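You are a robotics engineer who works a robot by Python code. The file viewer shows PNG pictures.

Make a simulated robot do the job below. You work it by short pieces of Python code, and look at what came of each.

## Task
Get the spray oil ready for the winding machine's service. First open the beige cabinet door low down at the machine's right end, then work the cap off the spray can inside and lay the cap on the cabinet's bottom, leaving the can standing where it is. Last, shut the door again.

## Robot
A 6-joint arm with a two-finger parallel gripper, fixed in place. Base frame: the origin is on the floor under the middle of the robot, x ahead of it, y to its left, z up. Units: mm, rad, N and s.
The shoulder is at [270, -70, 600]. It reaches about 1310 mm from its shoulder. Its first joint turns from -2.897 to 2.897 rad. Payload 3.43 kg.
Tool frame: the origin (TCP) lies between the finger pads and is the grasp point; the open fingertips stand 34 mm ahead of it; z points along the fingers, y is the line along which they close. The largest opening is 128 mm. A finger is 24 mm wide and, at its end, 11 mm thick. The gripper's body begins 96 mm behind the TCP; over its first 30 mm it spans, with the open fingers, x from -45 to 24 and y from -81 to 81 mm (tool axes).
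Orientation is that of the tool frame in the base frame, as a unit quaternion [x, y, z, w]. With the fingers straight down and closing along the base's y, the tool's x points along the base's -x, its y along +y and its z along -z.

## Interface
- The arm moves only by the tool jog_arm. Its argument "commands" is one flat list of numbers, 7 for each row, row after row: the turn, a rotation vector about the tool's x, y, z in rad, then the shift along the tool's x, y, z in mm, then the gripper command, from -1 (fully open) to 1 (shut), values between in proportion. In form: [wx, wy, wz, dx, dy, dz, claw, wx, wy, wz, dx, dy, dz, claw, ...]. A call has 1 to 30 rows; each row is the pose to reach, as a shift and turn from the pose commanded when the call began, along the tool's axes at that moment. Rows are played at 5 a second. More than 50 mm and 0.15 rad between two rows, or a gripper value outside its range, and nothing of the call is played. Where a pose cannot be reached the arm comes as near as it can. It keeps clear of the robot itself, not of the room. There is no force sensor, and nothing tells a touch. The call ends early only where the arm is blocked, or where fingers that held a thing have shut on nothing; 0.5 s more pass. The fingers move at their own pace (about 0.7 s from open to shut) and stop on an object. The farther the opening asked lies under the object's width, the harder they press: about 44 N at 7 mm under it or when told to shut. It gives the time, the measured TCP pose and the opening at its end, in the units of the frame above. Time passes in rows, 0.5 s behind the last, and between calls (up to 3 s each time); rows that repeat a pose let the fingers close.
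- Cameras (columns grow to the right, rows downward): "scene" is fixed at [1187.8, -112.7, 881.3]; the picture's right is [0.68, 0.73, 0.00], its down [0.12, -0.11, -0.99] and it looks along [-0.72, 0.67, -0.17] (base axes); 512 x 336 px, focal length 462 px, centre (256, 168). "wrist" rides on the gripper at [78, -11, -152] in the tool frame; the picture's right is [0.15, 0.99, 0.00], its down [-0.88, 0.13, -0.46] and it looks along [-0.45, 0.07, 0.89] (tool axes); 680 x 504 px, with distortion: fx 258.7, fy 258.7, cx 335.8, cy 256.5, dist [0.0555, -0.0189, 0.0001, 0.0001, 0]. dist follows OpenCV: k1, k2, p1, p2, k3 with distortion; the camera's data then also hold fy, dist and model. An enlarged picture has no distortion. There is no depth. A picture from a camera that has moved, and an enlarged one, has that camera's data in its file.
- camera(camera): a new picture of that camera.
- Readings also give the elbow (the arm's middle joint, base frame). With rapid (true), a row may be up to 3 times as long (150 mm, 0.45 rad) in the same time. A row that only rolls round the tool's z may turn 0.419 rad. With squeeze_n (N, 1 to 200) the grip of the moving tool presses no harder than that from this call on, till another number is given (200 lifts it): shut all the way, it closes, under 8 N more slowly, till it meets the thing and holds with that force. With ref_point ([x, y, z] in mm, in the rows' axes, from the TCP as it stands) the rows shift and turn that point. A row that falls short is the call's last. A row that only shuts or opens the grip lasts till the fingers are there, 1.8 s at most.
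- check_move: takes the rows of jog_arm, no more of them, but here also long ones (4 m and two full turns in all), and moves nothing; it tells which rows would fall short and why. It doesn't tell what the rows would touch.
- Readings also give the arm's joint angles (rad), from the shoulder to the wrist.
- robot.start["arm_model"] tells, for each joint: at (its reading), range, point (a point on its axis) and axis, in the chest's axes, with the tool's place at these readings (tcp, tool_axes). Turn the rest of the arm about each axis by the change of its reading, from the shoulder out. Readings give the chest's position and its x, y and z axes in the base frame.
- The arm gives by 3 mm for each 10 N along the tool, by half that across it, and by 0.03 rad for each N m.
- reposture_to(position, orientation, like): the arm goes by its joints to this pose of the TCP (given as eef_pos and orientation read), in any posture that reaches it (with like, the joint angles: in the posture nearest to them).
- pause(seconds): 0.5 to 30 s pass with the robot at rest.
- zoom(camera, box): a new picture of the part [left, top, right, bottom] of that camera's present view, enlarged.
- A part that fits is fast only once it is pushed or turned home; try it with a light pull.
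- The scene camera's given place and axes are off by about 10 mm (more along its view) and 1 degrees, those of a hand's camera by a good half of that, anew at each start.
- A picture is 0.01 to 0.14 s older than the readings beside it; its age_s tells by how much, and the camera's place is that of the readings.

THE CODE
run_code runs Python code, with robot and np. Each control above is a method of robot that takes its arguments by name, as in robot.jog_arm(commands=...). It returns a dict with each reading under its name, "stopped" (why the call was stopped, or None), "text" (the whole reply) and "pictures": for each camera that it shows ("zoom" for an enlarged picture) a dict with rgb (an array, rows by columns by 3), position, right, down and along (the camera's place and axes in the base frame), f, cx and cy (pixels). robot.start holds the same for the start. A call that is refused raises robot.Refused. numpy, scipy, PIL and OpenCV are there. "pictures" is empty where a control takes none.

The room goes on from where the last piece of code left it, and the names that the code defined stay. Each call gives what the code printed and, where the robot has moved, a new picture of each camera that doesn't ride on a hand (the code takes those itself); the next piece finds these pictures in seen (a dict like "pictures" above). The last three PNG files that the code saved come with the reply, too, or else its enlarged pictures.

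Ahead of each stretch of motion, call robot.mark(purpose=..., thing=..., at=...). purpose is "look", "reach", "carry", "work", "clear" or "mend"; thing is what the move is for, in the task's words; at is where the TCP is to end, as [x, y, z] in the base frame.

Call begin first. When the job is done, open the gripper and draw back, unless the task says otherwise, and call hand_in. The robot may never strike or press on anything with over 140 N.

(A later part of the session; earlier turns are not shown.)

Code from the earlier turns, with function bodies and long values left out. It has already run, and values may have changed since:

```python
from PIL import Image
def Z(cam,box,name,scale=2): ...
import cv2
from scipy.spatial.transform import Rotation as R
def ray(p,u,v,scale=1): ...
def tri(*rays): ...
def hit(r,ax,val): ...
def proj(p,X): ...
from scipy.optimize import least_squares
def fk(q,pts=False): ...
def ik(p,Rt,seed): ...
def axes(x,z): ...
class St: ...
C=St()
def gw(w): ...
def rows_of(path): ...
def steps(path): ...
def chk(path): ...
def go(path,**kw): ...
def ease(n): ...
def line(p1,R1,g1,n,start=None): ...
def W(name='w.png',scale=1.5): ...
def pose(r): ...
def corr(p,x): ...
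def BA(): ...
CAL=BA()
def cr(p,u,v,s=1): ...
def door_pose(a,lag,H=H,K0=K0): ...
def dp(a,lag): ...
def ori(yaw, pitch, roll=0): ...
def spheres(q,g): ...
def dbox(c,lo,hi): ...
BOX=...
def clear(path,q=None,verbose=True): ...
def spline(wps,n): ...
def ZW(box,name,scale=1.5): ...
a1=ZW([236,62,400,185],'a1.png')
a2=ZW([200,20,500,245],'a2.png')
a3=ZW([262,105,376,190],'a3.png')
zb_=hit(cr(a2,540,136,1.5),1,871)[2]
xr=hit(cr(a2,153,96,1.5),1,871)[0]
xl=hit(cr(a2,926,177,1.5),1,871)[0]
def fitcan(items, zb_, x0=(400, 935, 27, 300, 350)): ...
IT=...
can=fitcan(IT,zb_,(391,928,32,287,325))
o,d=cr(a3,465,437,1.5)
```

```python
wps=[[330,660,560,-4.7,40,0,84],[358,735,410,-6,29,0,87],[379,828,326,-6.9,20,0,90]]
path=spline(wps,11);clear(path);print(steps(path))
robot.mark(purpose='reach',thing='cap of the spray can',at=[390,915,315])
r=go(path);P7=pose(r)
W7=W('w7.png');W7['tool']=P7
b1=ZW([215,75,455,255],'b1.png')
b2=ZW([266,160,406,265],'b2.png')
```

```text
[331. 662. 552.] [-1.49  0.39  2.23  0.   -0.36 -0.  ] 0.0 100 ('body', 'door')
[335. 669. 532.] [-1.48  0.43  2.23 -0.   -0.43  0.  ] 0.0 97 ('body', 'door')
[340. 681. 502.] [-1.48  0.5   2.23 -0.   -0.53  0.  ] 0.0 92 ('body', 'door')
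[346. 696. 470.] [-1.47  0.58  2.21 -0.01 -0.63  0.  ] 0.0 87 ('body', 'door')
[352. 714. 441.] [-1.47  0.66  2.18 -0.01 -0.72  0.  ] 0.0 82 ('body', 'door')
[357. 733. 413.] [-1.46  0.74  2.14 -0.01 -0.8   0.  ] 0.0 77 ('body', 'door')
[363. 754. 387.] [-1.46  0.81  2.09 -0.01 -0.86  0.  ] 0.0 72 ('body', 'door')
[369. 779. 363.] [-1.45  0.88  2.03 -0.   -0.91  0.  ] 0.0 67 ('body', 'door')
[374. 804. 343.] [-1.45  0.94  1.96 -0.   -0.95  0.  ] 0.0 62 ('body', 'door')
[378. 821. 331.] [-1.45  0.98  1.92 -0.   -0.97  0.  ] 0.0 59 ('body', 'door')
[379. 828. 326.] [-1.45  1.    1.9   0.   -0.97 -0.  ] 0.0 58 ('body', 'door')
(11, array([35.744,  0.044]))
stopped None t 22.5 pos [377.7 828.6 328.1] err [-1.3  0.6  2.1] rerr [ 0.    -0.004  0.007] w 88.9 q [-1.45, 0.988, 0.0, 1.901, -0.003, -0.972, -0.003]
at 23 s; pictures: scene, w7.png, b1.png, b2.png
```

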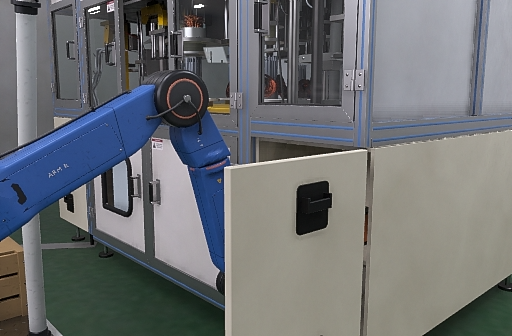

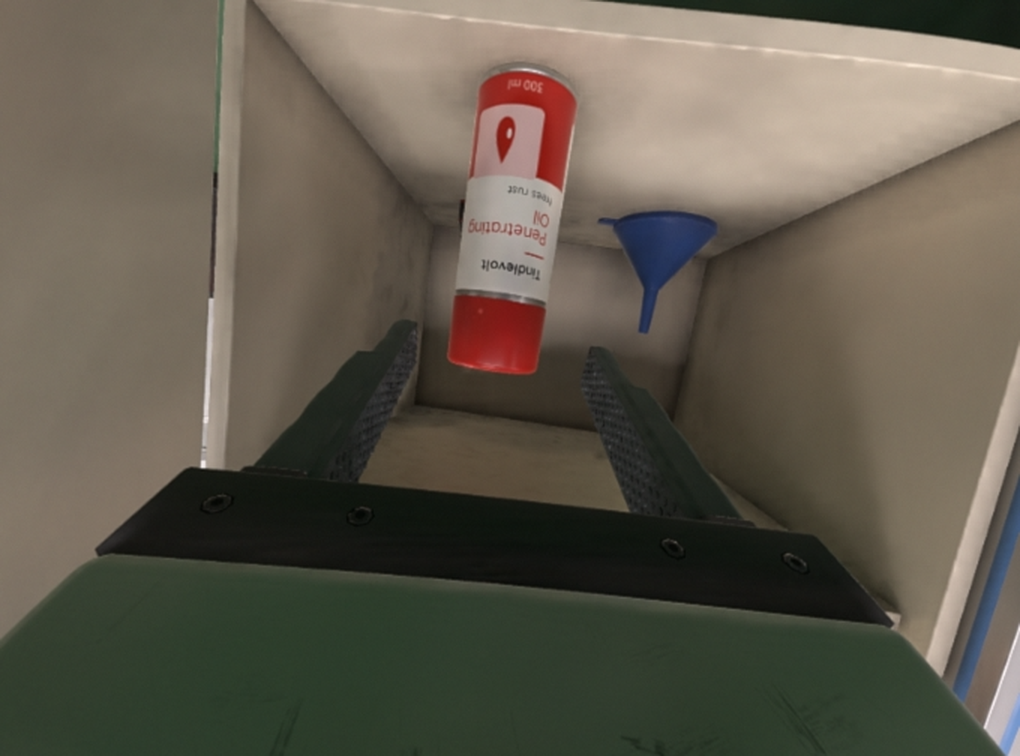

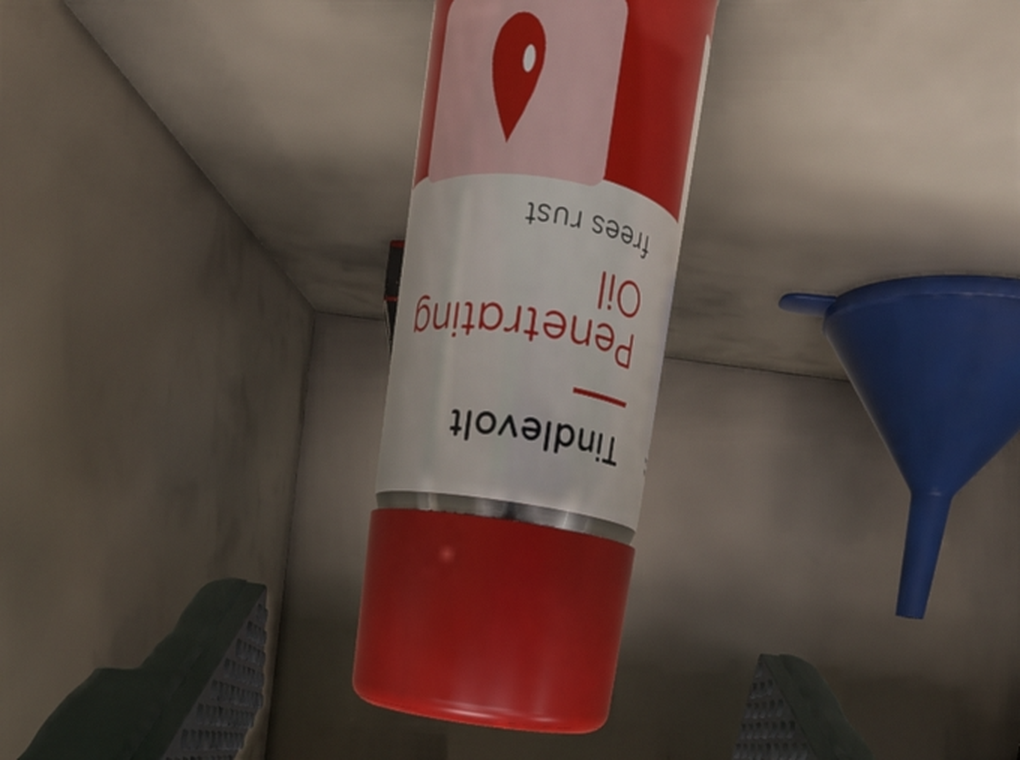

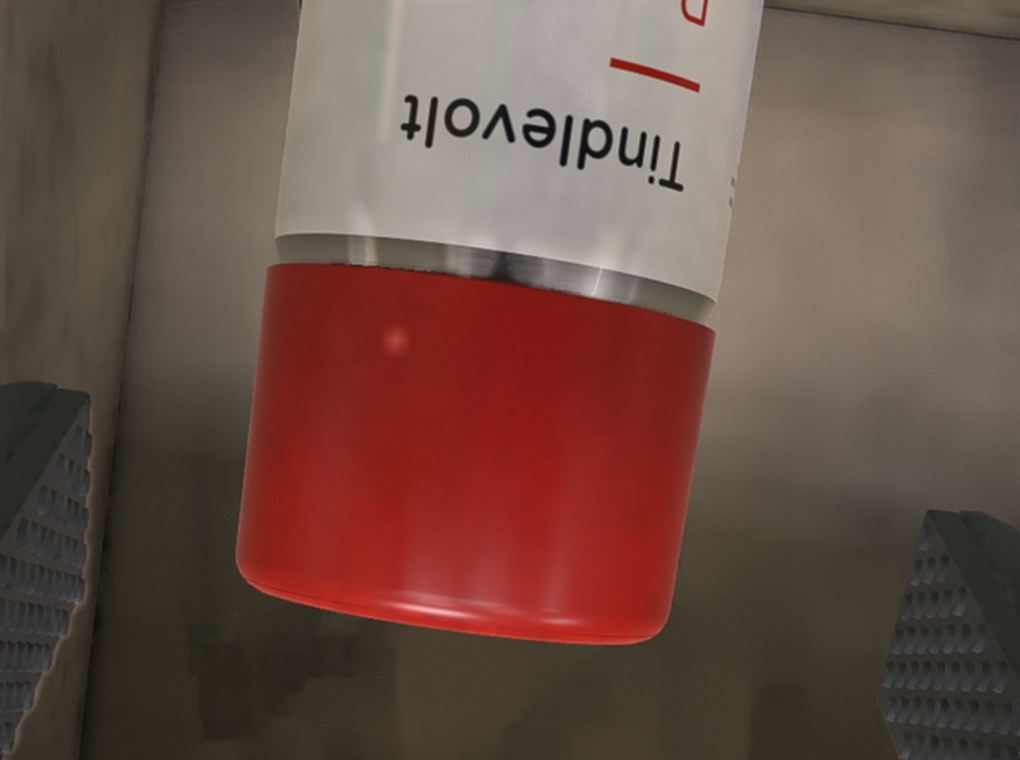

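```python
for nm,A,B in (('spot',(a3,431,277),(b2,396,341)),('droptip',(a1,502,203),(b1,506,141)),('dropspot',(a1,517,157),(b1,529,58)),('lineL',(a3,566,133),(b2,611,62)),('lineR',(a3,621,170),(b2,699,88)),('funneltip',(a2,615,603),(b1,909,616)),('backcorner',(a2,287,504),(b1,314,312))):
    print(nm,tri(cr(*A,1.5),cr(*B,1.5)))
print('foot',tri(cr(a1,548,58,1.5),cr(W7,528,62,1.5)))
IT2=IT+[(b1,1.5,'side',[(433,20),(410,215),(378,480),(714,20),(680,230),(639,520)]),(W7,1.5,'foot',[(528,62),(495,68),(562,76)]),(b2,1.5,'seam',[(490,279)])]
def fitcan2(items):
    def res(x):
        cx,cy,rad,zs,zt,zf=x;o_=[]
        th=np.linspace(0,2*np.pi,3000)
        for p,s,kind,pts in items:
            for u,v in pts:
                o,d=cr(p,u,v,s)
                if kind=='side':
                    n=np.array([d[1],-d[0]]);n/=np.linalg.norm(n);o_.append(abs(n@(np.array([cx,cy])-o[:2]))-rad)
                else:
                    z,rr,sg={'foot':(zf,rad,-1),'seam':(zs,rad,-1),'top':(zt,rad-2,1)}[kind]
                    e=o[:2]-[cx,cy];a=d[:2]@d[:2];b=e@d[:2];c=e@e-rr*rr
                    t=(-b+sg*np.sqrt(max(b*b-a*c,0)))/a;o_.append(((o+d*t)[2]-z)*np.sqrt(a))
        return np.array(o_)
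    s=least_squares(res,can);print(s.x,s.fun);return s.x
can=fitcan2(IT2)
print('top near',hit(cr(b2,455,631,1.5),1,can[1]-can[2]+4))
```

```text
spot (array([402.107, 900.079, 293.911]), [0.9, 0.9])
droptip (array([401.241, 899.646, 208.451]), [1.1, 1.1])
dropspot (array([398.753, 898.873, 192.263]), [1.1, 1.1])
lineL (array([379.857, 902.095, 255.519]), [1.2, 1.2])
lineR (array([368.405, 911.204, 255.329]), [1.1, 1.1])
funneltip (array([ 230.399, 1153.44 ,  277.73 ]), [1.2, 1.2])
backcorner (array([ 534.953, 1265.791,  157.941]), [2.8, 2.8])
foot (array([393.802, 898.5  , 155.377]), [1.0, 1.0])
[392.894 931.558  32.005 284.431 329.448 154.872] [-0.439 -0.968 -1.046  1.017  1.31   0.56  -0.523  0.522 -1.521 -0.032
  1.041 -1.27  -0.315 -0.391  0.71   1.511  1.135  0.773 -1.682 -1.991
 -1.025 -0.056 -0.088  1.351  0.202]
top near [390.562 903.553 330.07 ]
at 23 s; pictures: none, as the robot has not moved
```

```python
RC=ori(-6.9,20);KC=np.array([393.3,929.5,308.5]);TC=KC-RC.apply([0,0,14])
robot.mark(purpose='reach',thing='cap of the spray can',at=[float(v) for v in TC])
path=line(TC,RC,gw(84),6)+[(TC,RC,1.0)]
r=go(path);P8=pose(r)
W8=W('w8.png');W8['tool']=P8
c1=ZW([176,0,536,270],'c1.png')
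c2=ZW([246,150,426,285],'c2.png')
```

```text
stopped None t 24.9 pos [391.4 918.5 316.7] err [-0.32   2.06   3.412] rerr [-0.001 -0.     0.005] w 64.4 q [-1.447, 1.07, 0.0, 1.663, -0.009, -0.812, 0.002]
at 25 s; pictures: scene, w8.png, c1.png, c2.png
```

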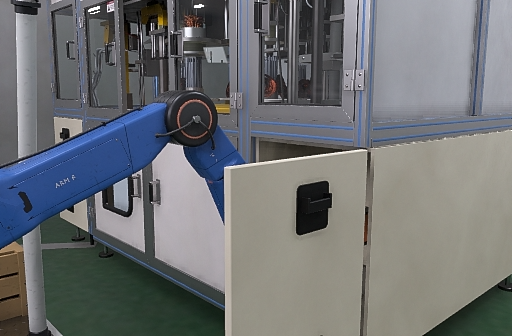

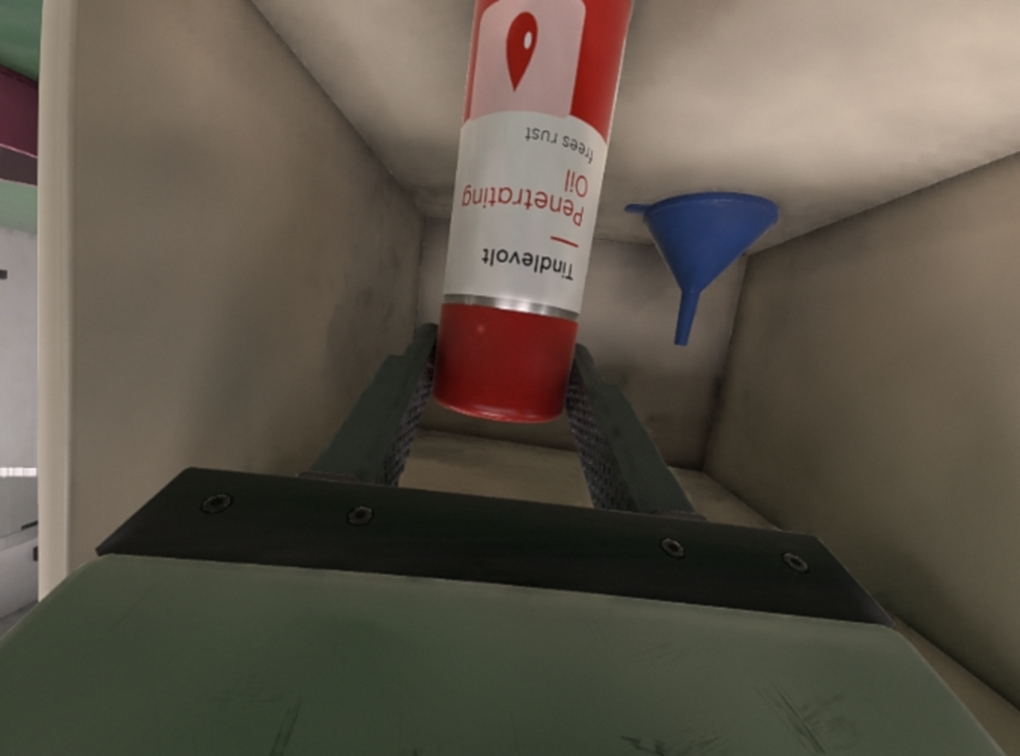

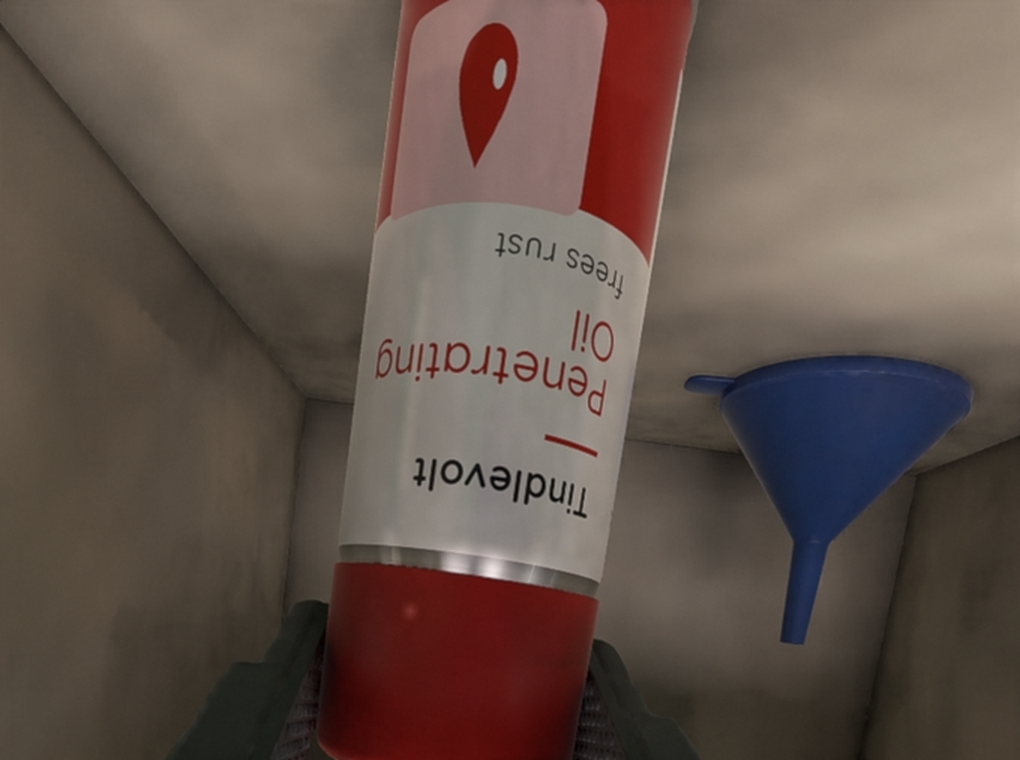

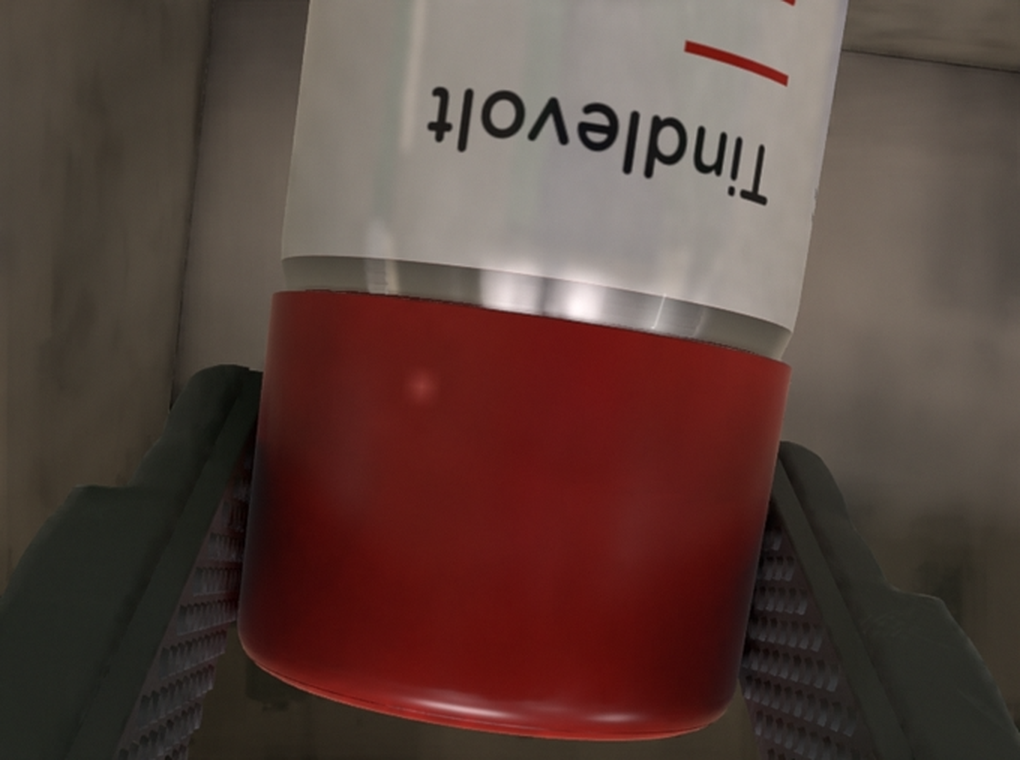

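```python
def cap_pose(dz=0,yaw=0,rx=0,ry=0,dx=0,dy=0,piv=None):
    piv=KC+[0,0,-25] if piv is None else piv
    Rr=R.from_euler('z',yaw,degrees=True)*R.from_rotvec(R.from_euler('z',-6.9,degrees=True).apply(np.radians([rx,ry,0])))
    return piv+Rr.apply(TC-piv)+R.from_euler('z',-6.9,degrees=True).apply([dx,dy,dz]),Rr*RC,1.0
robot.mark(purpose='work',thing='cap of the spray can',at=[float(v) for v in TC+[0,0,8]])
path=[cap_pose(0.7,3),cap_pose(1.5,5),cap_pose(3,0),cap_pose(4.5,-5),cap_pose(6,-3),cap_pose(8,0)]
r=go(path);P9=pose(r)
d1=ZW([176,0,536,270],'d1.png')
d2=ZW([246,150,426,285],'d2.png')
```

```text
stopped None t 26.6 pos [390.4 917.3 323.3] err [-1.32   0.86   2.012] rerr [-0.002 -0.005 -0.003] w 64.3 q [-1.45, 1.059, 0.0, 1.669, 0.007, -0.812, -0.01]
at 27 s; pictures: scene, d1.png, d2.png
```

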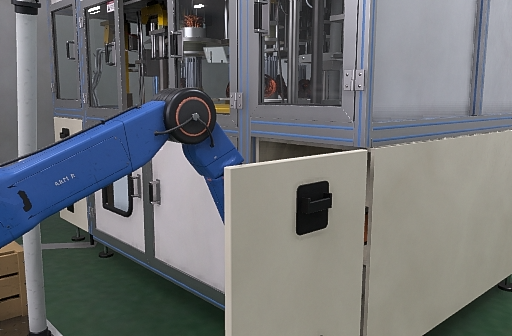

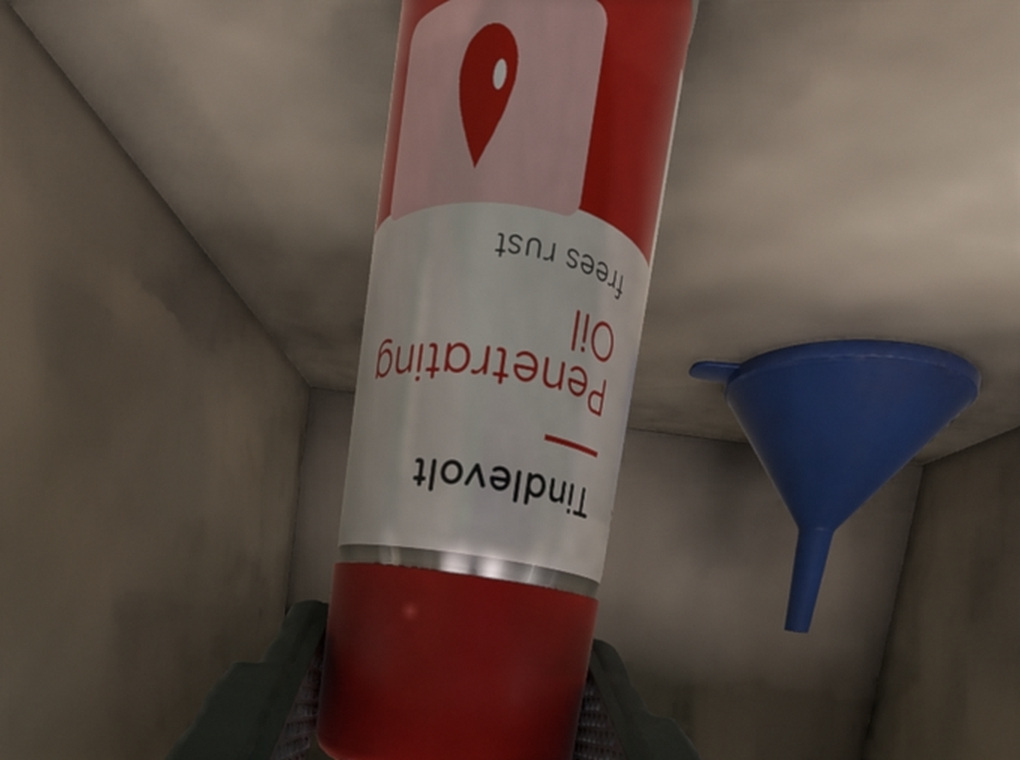

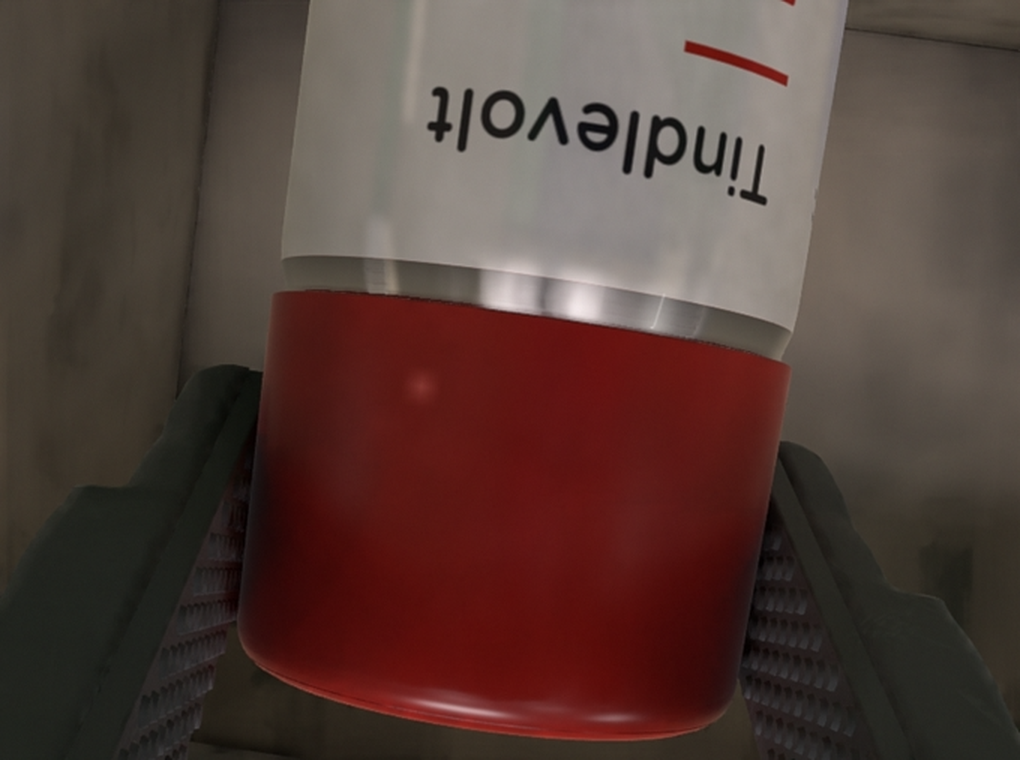

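```python
robot.mark(purpose='work',thing='cap of the spray can',at=[float(v) for v in TC+[0,0,-3]])
path=[cap_pose(4),cap_pose(0.5),cap_pose(-2),cap_pose(-3,ry=1),cap_pose(-3,ry=3),cap_pose(-3,ry=5)]
r=go(path);P10=pose(r)
d1=ZW([176,0,536,270],'d1.png')
d2=ZW([246,150,426,285],'d2.png')
```

```text
stopped None t 28.3 pos [396.1 916.7 319.7] err [1.803 0.572 9.525] rerr [-0.003 -0.039  0.002] w 64.3 q [-1.438, 1.07, 0.0, 1.663, -0.037, -0.815, 0.065]
at 28 s; pictures: scene, d1.png, d2.png
```

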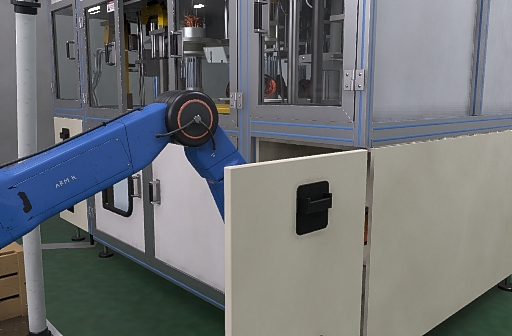

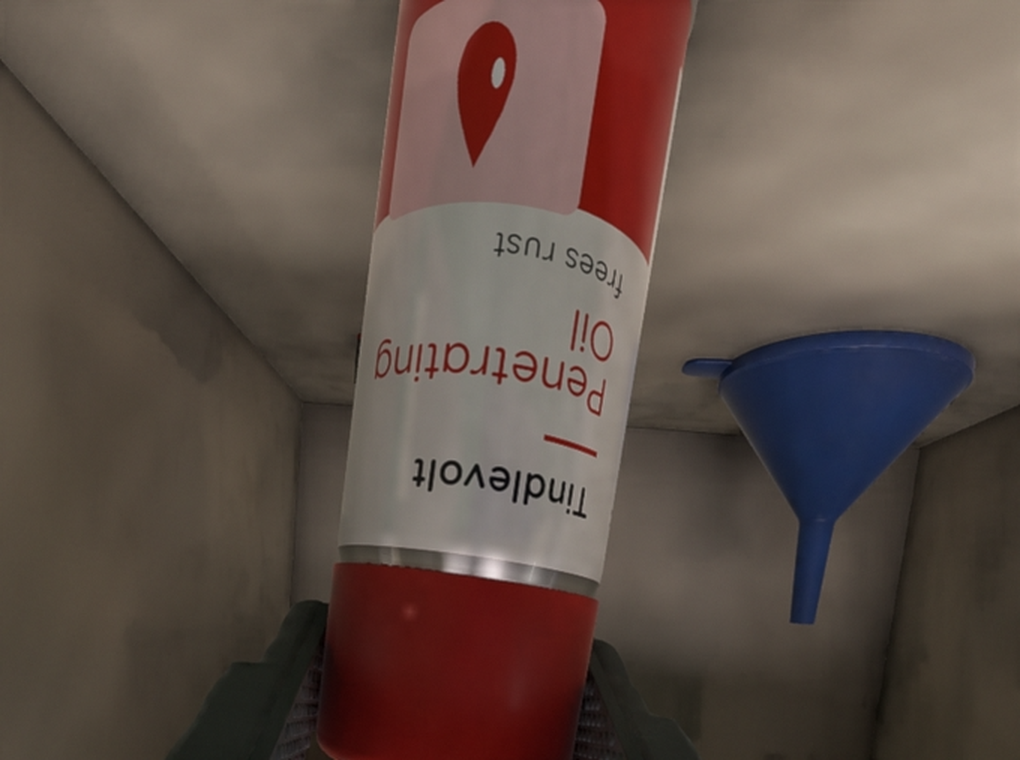

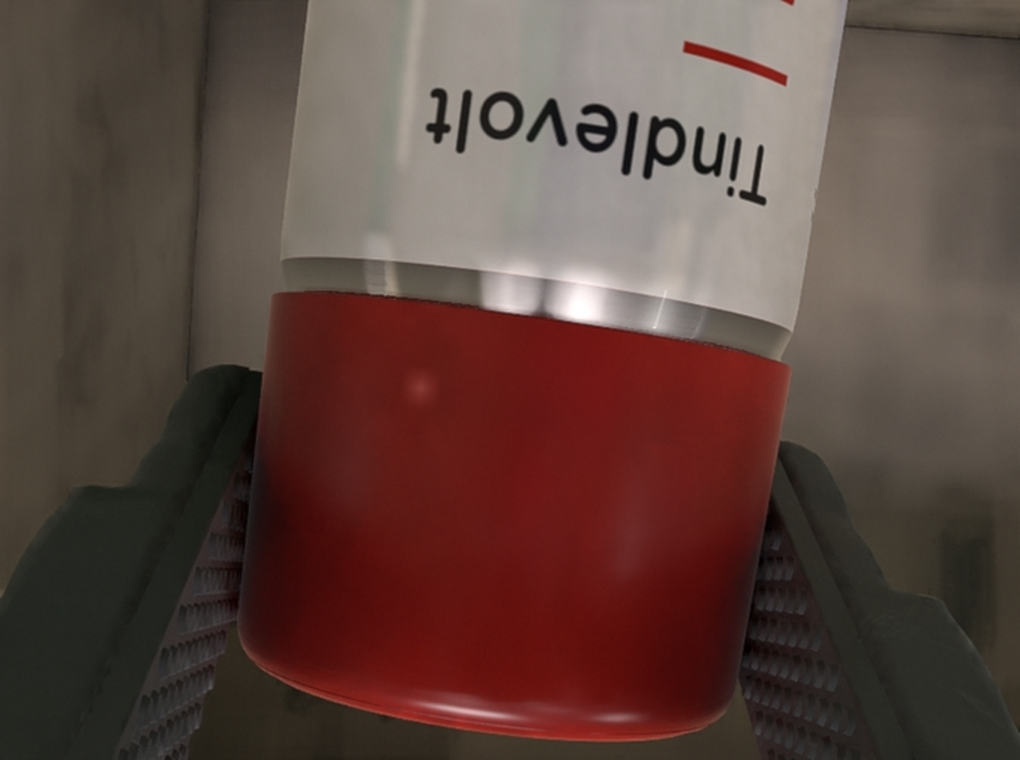

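```python
W10=W('w10.png');W10['tool']=P10
from scipy.ndimage import gaussian_filter, map_coordinates
Kw=np.array([[258.7,0,335.8],[0,258.7,256.5],[0,0,1]]);Dw=np.array([0.0555,-0.0189,0.0001,0.0001,0])
def feat(p,s=1.5):
    g=np.log(p['rgb'].astype(float).mean(2)+10);return gaussian_filter(g,s)-gaussian_filter(g,s*5)
ref=corr(W8,CAL)
mask=np.zeros((504,680),np.uint8);mask[12:295,5:670]=1
cv2.fillPoly(mask,[np.array([[290,0],[445,0],[410,210],[500,330],[170,330],[268,195]])],0);mask[110:250,400:535]=0;mask[:,:32]=0
vv,uu=np.nonzero(mask);sel=(uu%2==0)&(vv%2==0);uu,vv=uu[sel],vv[sel]
xy=cv2.undistortPoints(np.c_[uu,vv].astype(float)[:,None],Kw,Dw)[:,0]
Bref=np.c_[ref['right'],ref['down'],ref['along']];dd=np.c_[xy,np.ones(len(xy))]@Bref.T;oo=ref['position']
tt=np.min([np.where((v-oo[a])/dd[:,a]>0,(v-oo[a])/dd[:,a],1e9) for a,v in ((0,535),(0,128),(1,1266),(2,156),(2,437))],0)
XX=oo+dd*tt[:,None]
def relpose(p,init=None):
    # pose of the tool relative to the grip pose P8 (shift, turn; base axes)
    x=np.r_[p['tool'][0]-P8[0],(p['tool'][1]*P8[1].inv()).as_rotvec()] if init is None else init
    for s in (3,1.5):
        A=feat(W8,s)[vv,uu];Bf=feat(p,s)
        def res(x):
            Rr=R.from_rotvec(x[3:]);o=P8[0]+x[:3]+Rr.apply(oo-P8[0]);Xc=(XX-o)@(Rr.as_matrix()@Bref)
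            uv=cv2.projectPoints(Xc,np.zeros(3),np.zeros(3),Kw,Dw)[0][:,0]
            return map_coordinates(Bf,[uv[:,1],uv[:,0]],order=1,mode='nearest')-A
        def jac(x):
            h=[.1,.1,.1,5e-4,5e-4,5e-4];return np.array([(res(x+np.eye(6)[i]*h[i])-res(x-np.eye(6)[i]*h[i]))/(2*h[i]) for i in range(6)]).T
        x=least_squares(res,x,jac,loss='soft_l1',f_scale=0.01,x_scale=[1,1,1,.004,.004,.004],max_nfev=30).x
    cm=np.r_[C.p-TC,(C.R*RC.inv()).as_rotvec()]
    print('true',x,'cmd',cm,'give',x-cm);return x
x=relpose(W10)
```

```text
true [ 2.56  -1.371  1.42   0.009  0.045 -0.008] cmd [ 2.577 -0.312 -3.113  0.01   0.087 -0.   ] give [-0.017 -1.059  4.534 -0.001 -0.042 -0.008]
at 28 s; pictures: w10.png
```

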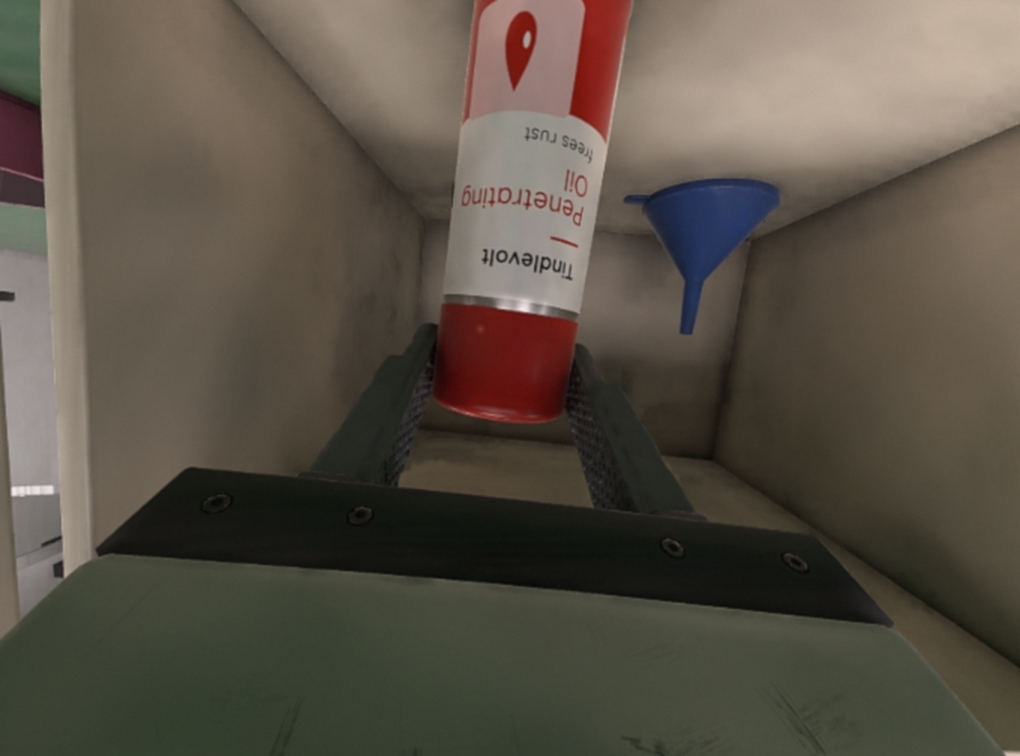

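```python
robot.mark(purpose='work',thing='cap of the spray can',at=[float(v) for v in TC+[0,0,5]])
path=[cap_pose(-4.5,ry=1.5),cap_pose(-5.5,ry=-2),cap_pose(-6,ry=-5),cap_pose(-6,ry=-7.5),cap_pose(-6,ry=-8),cap_pose(-5,ry=-4),cap_pose(-3,ry=0),cap_pose(-1,ry=0.5),cap_pose(2),cap_pose(5)]
r=go(path);P11=pose(r)
W11=W('w11.png');W11['tool']=P11;x=relpose(W11)
d1=ZW([176,0,536,270],'d1.png')
d2=ZW([246,150,426,285],'d2.png')
```

```text
stopped None t 30.7 pos [391.2 918.3 319.1] err [-0.52   1.86   0.812] rerr [-0.002  0.004  0.001] w 64.4 q [-1.45, 1.066, 0.0, 1.663, -0.002, -0.812, 0.003]
true [-0.818  0.684  2.476 -0.     0.006 -0.004] cmd [ 0.  0.  5. -0.  0.  0.] give [-0.818  0.684 -2.524 -0.     0.006 -0.004]
at 31 s; pictures: scene, w11.png, d1.png, d2.png
```

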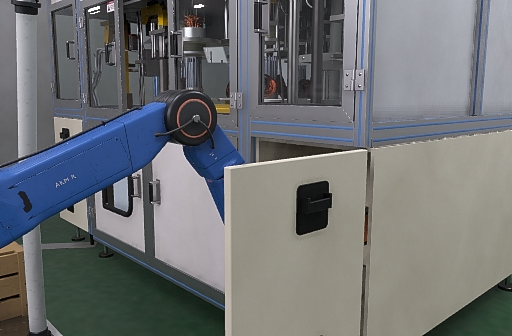

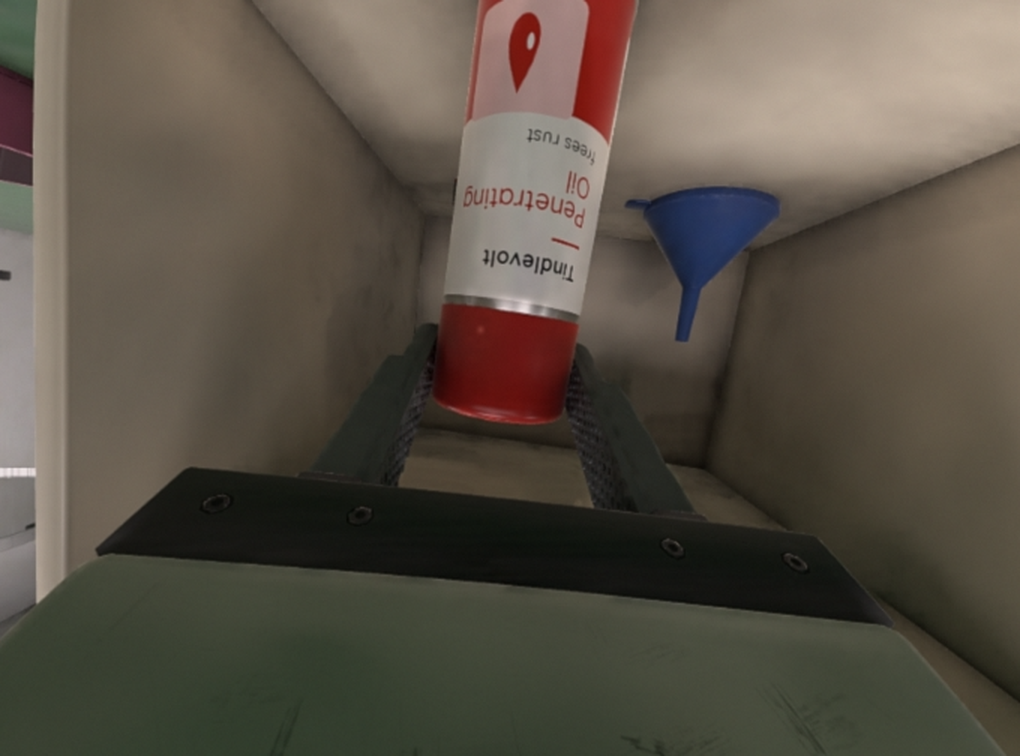

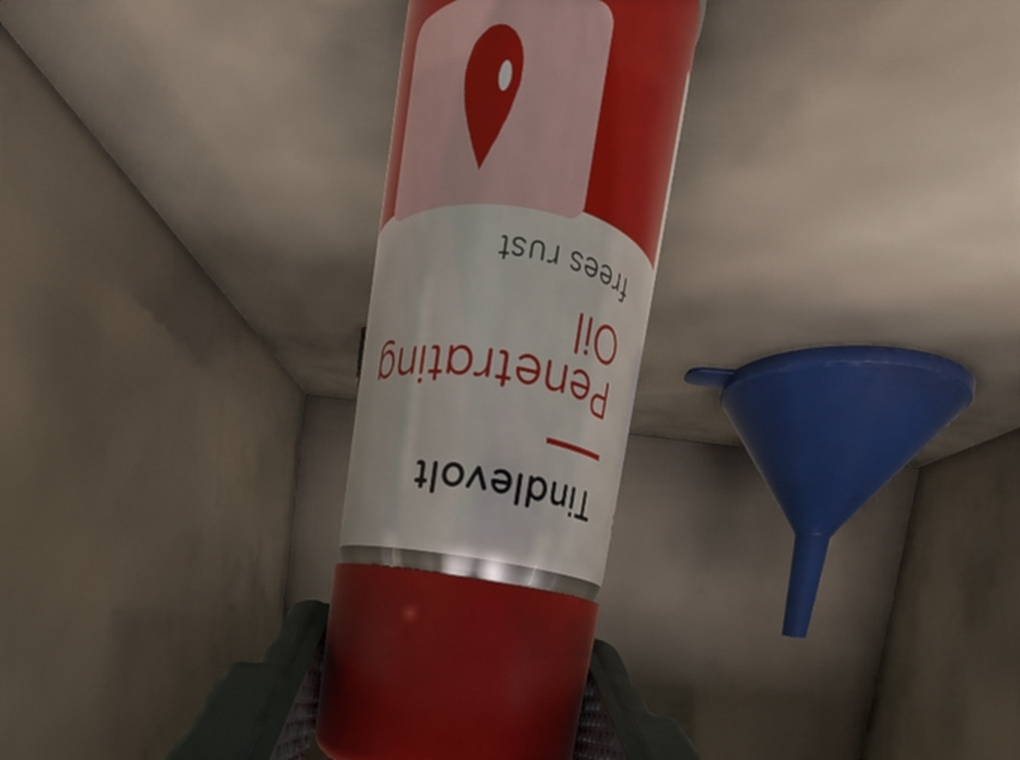

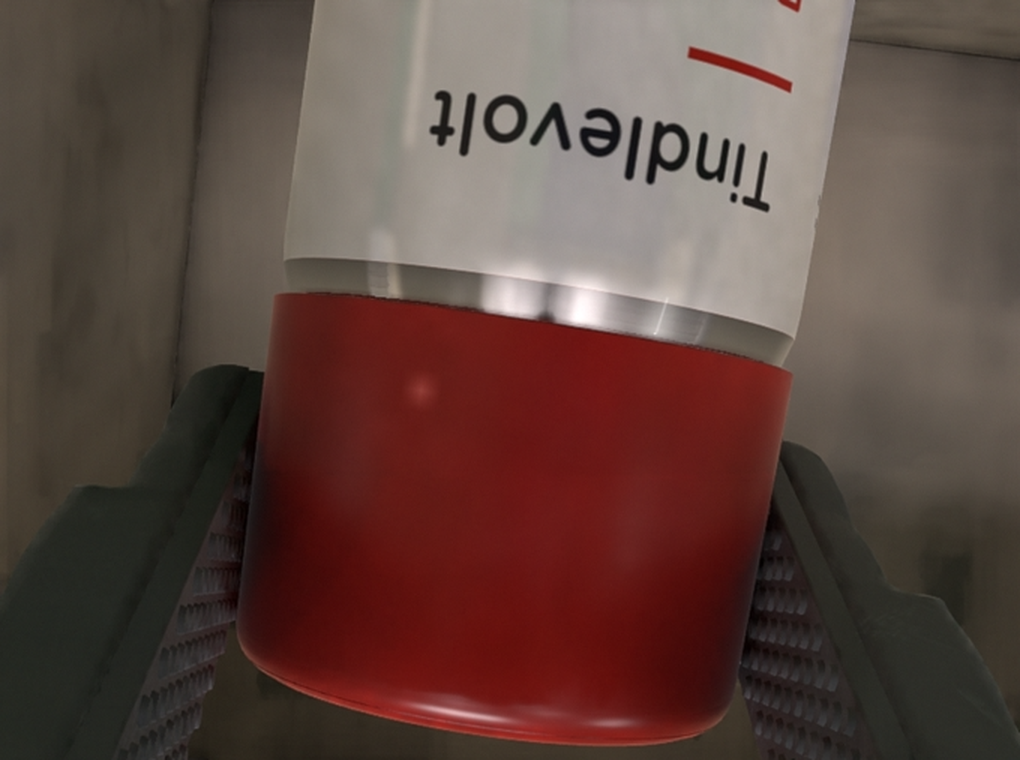

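```python
robot.mark(purpose='work',thing='cap of the spray can',at=[float(v) for v in TC+[0,0,-8]])
path=[cap_pose(0),cap_pose(-5),cap_pose(-8.5),cap_pose(-8.5,4),cap_pose(-8.5,9),cap_pose(-8.5,14)]
r=go(path);P12=pose(r)
W12=W('w12.png');W12['tool']=P12;x=relpose(W12)
e1=ZW([176,0,536,270],'e1.png')
e2=ZW([246,150,426,285],'e2.png')
```

```text
stopped None t 32.3 pos [395.7 919.6 316.6] err [ 0.774  3.155 11.812] rerr [ 0.018 -0.005 -0.006] w 64.4 q [-1.372, 1.086, 0.0, 1.634, -0.401, -0.843, 0.161]
true [ 1.4    0.256 -0.091  0.016 -0.01   0.228] cmd [ 3.207  0.006 -8.5   -0.    -0.     0.244] give [-1.807  0.25   8.409  0.016 -0.01  -0.017]
at 32 s; pictures: scene, w12.png, e1.png, e2.png
```

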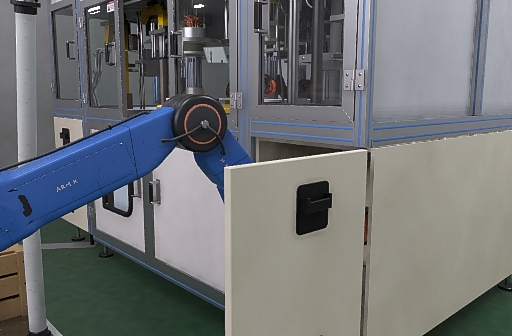

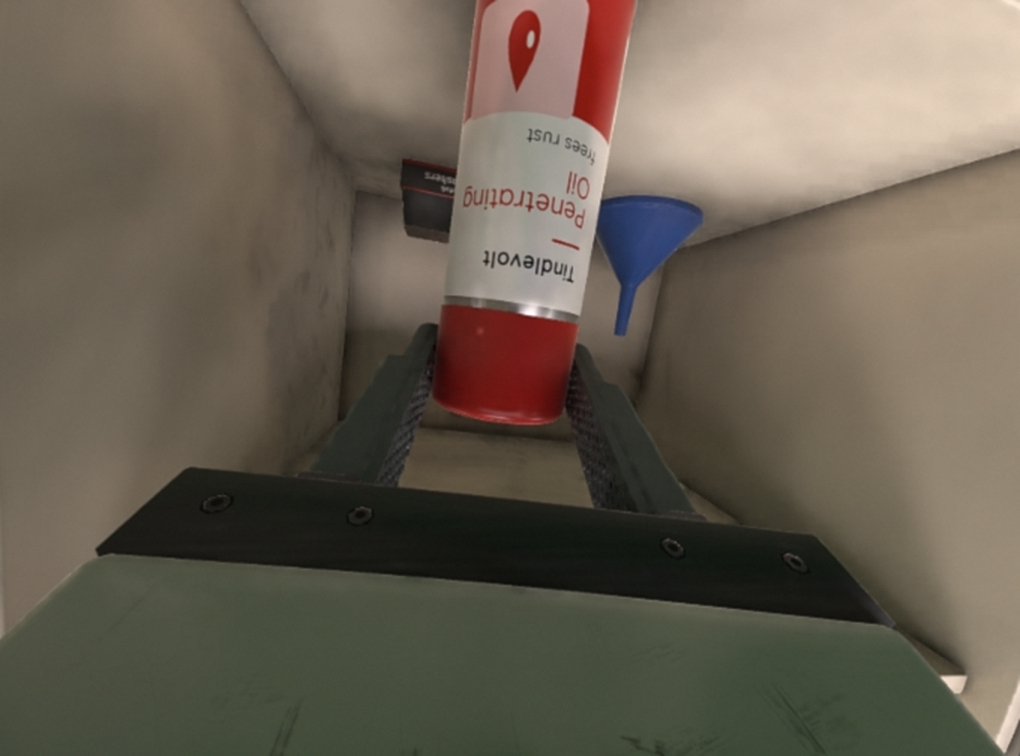

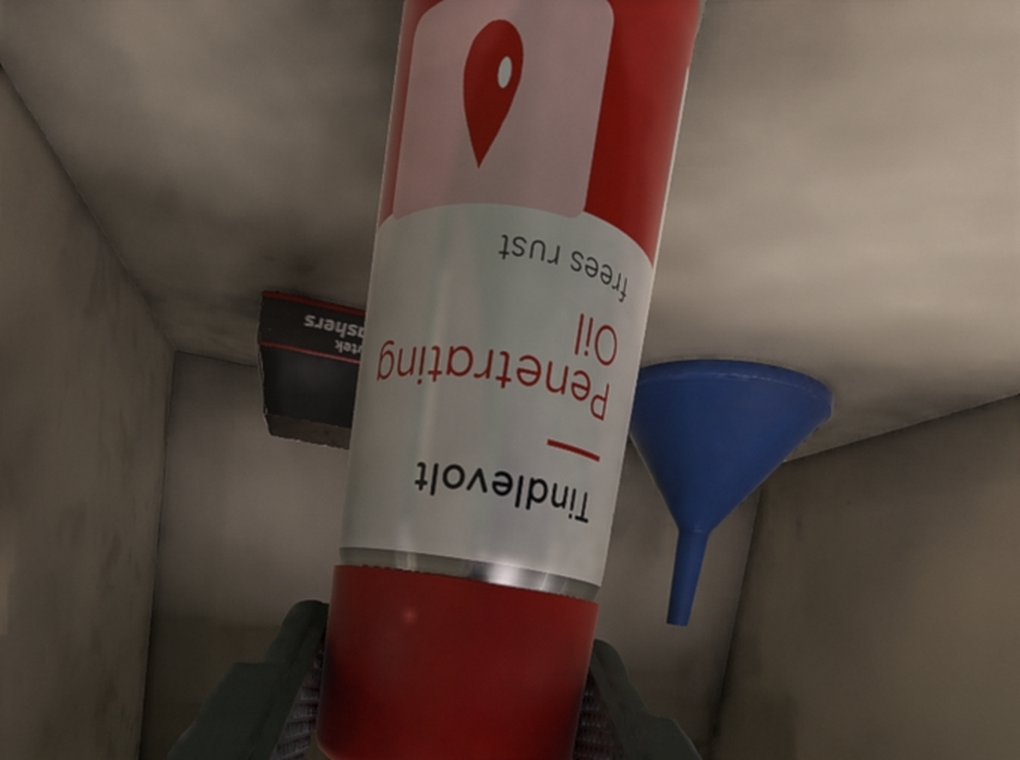

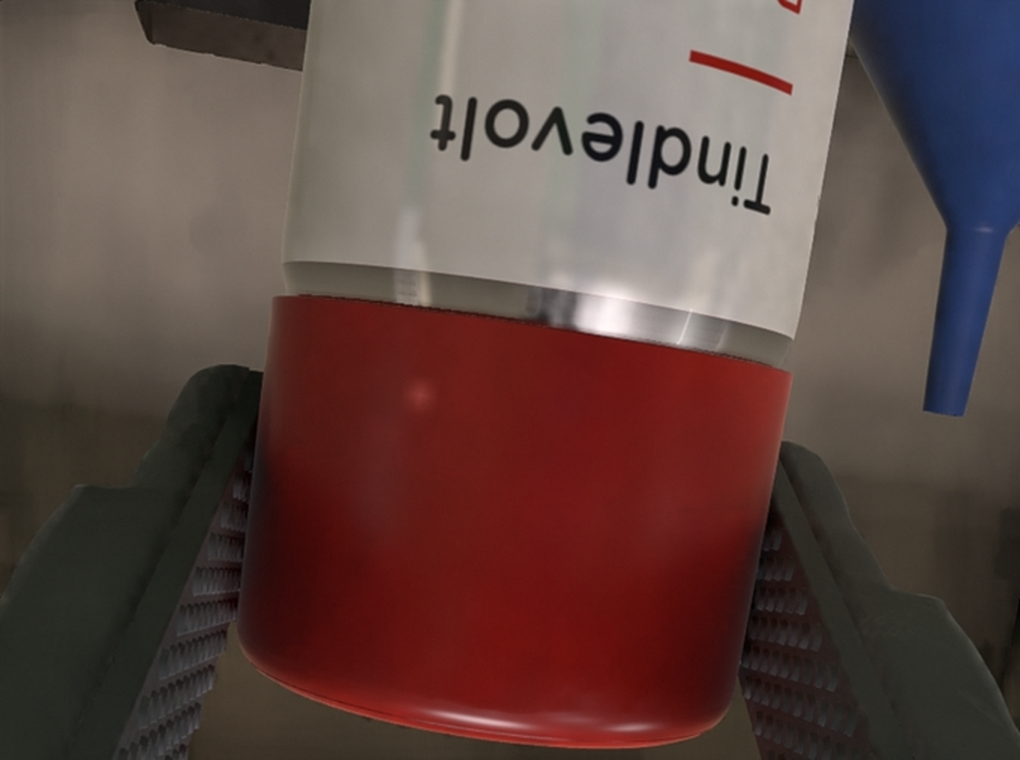

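```python
robot.mark(purpose='work',thing='cap of the spray can',at=[float(v) for v in cap_pose(-8.5,0,ry=9,dx=-6)[0]])
path=[cap_pose(-8.5,9),cap_pose(-8.5,3),cap_pose(-8.5,0,ry=2,dx=-1),cap_pose(-8.5,0,ry=6,dx=-4),cap_pose(-8.5,0,ry=9,dx=-6)]
r=go(path);P13=pose(r)
W13=W('w13.png');W13['tool']=P13;x=relpose(W13)
f1=ZW([176,0,536,270],'f1.png')
f2=ZW([246,150,426,285],'f2.png')
```

```text
stopped None t 33.7 pos [392.2 918.6 314.8] err [ 1.811  1.999 10.378] rerr [ 0.013 -0.064 -0.006] w 65.4 q [-1.438, 1.082, 0.0, 1.656, -0.051, -0.843, 0.122]
true [-6.145 -2.461  0.065  0.04   0.081 -0.028] cmd [-1.33   0.161 -8.867  0.019  0.156  0.   ] give [-4.814 -2.622  8.932  0.021 -0.075 -0.028]
at 34 s; pictures: scene, w13.png, f1.png, f2.png
```

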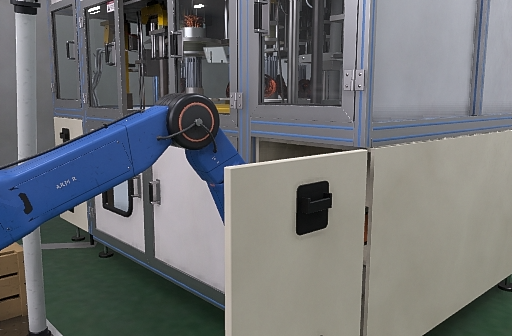

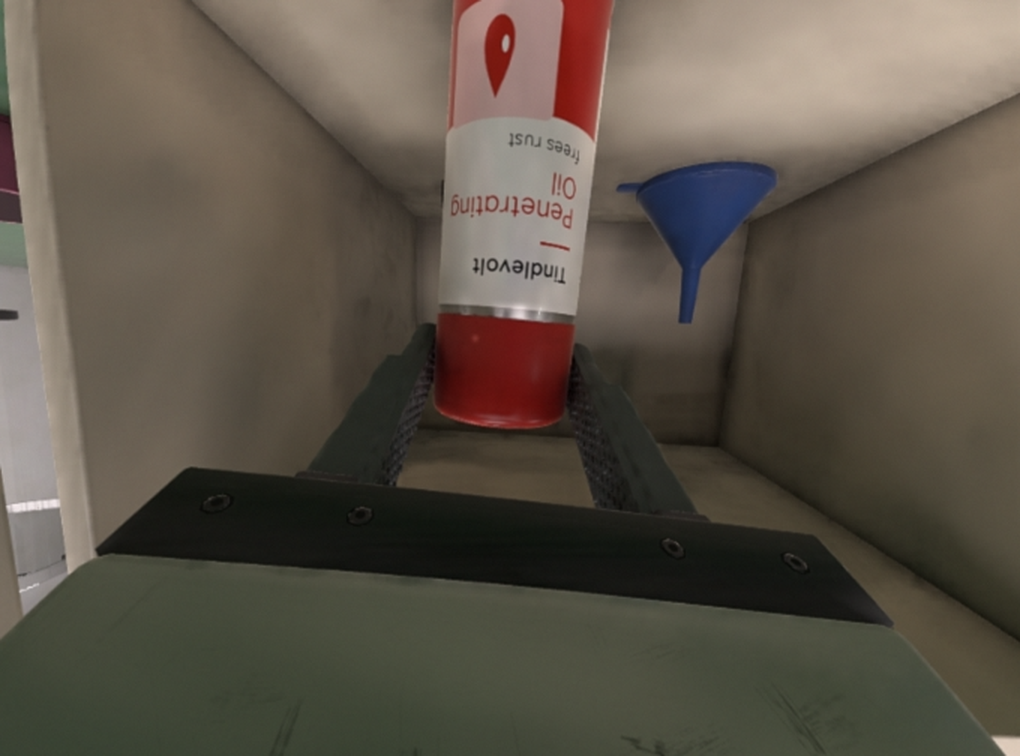

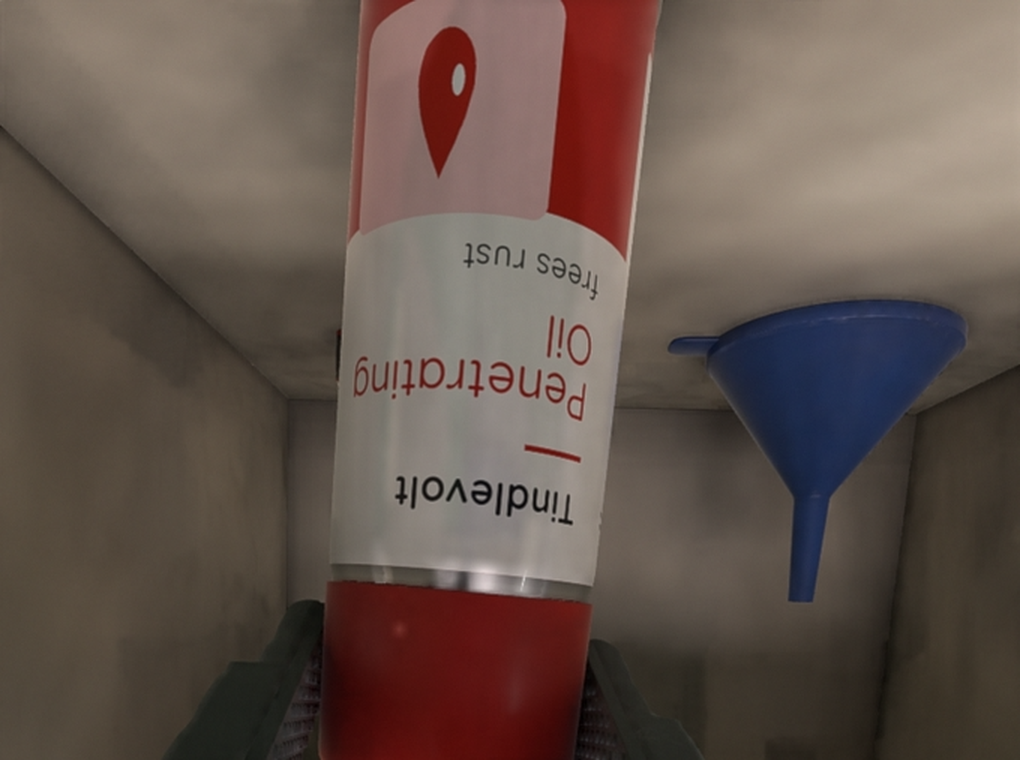

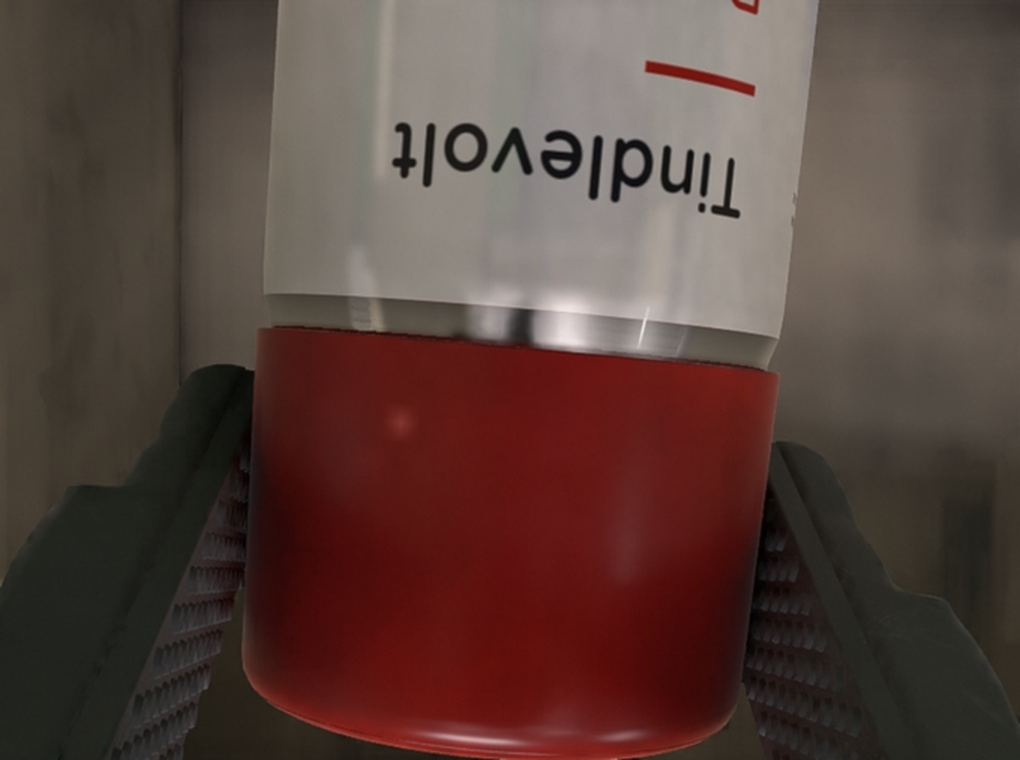

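```python
robot.mark(purpose='work',thing='cap of the spray can',at=[float(v) for v in cap_pose(3,0,ry=5.5,dx=-15)[0]])
path=[cap_pose(dz,0,ry=ry,dx=dx) for dz,ry,dx in ((-6.5,8.3,-7),(-5,7.7,-8),(-3.8,7.2,-9),(-2.8,6.8,-10),(-2,6.4,-11),(-1.2,6.1,-12),(-0.4,5.8,-13),(0.5,5.5,-14),(2,5.5,-14.5),(4,5.5,-15))]
r=go(path);P14=pose(r)
W14=W('w14.png');W14['tool']=P14
g1=ZW([176,0,536,270],'g1.png')
g2=ZW([246,150,426,285],'g2.png')
```

```text
stopped None t 36.1 pos [380.1 918.9 319.6] err [0.437 1.001 2.449] rerr [ 0.     0.    -0.002] w 64.8 q [-1.454, 1.066, 0.0, 1.665, -0.037, -0.819, 0.117]
at 36 s; pictures: scene, w14.png, g1.png, g2.png
```

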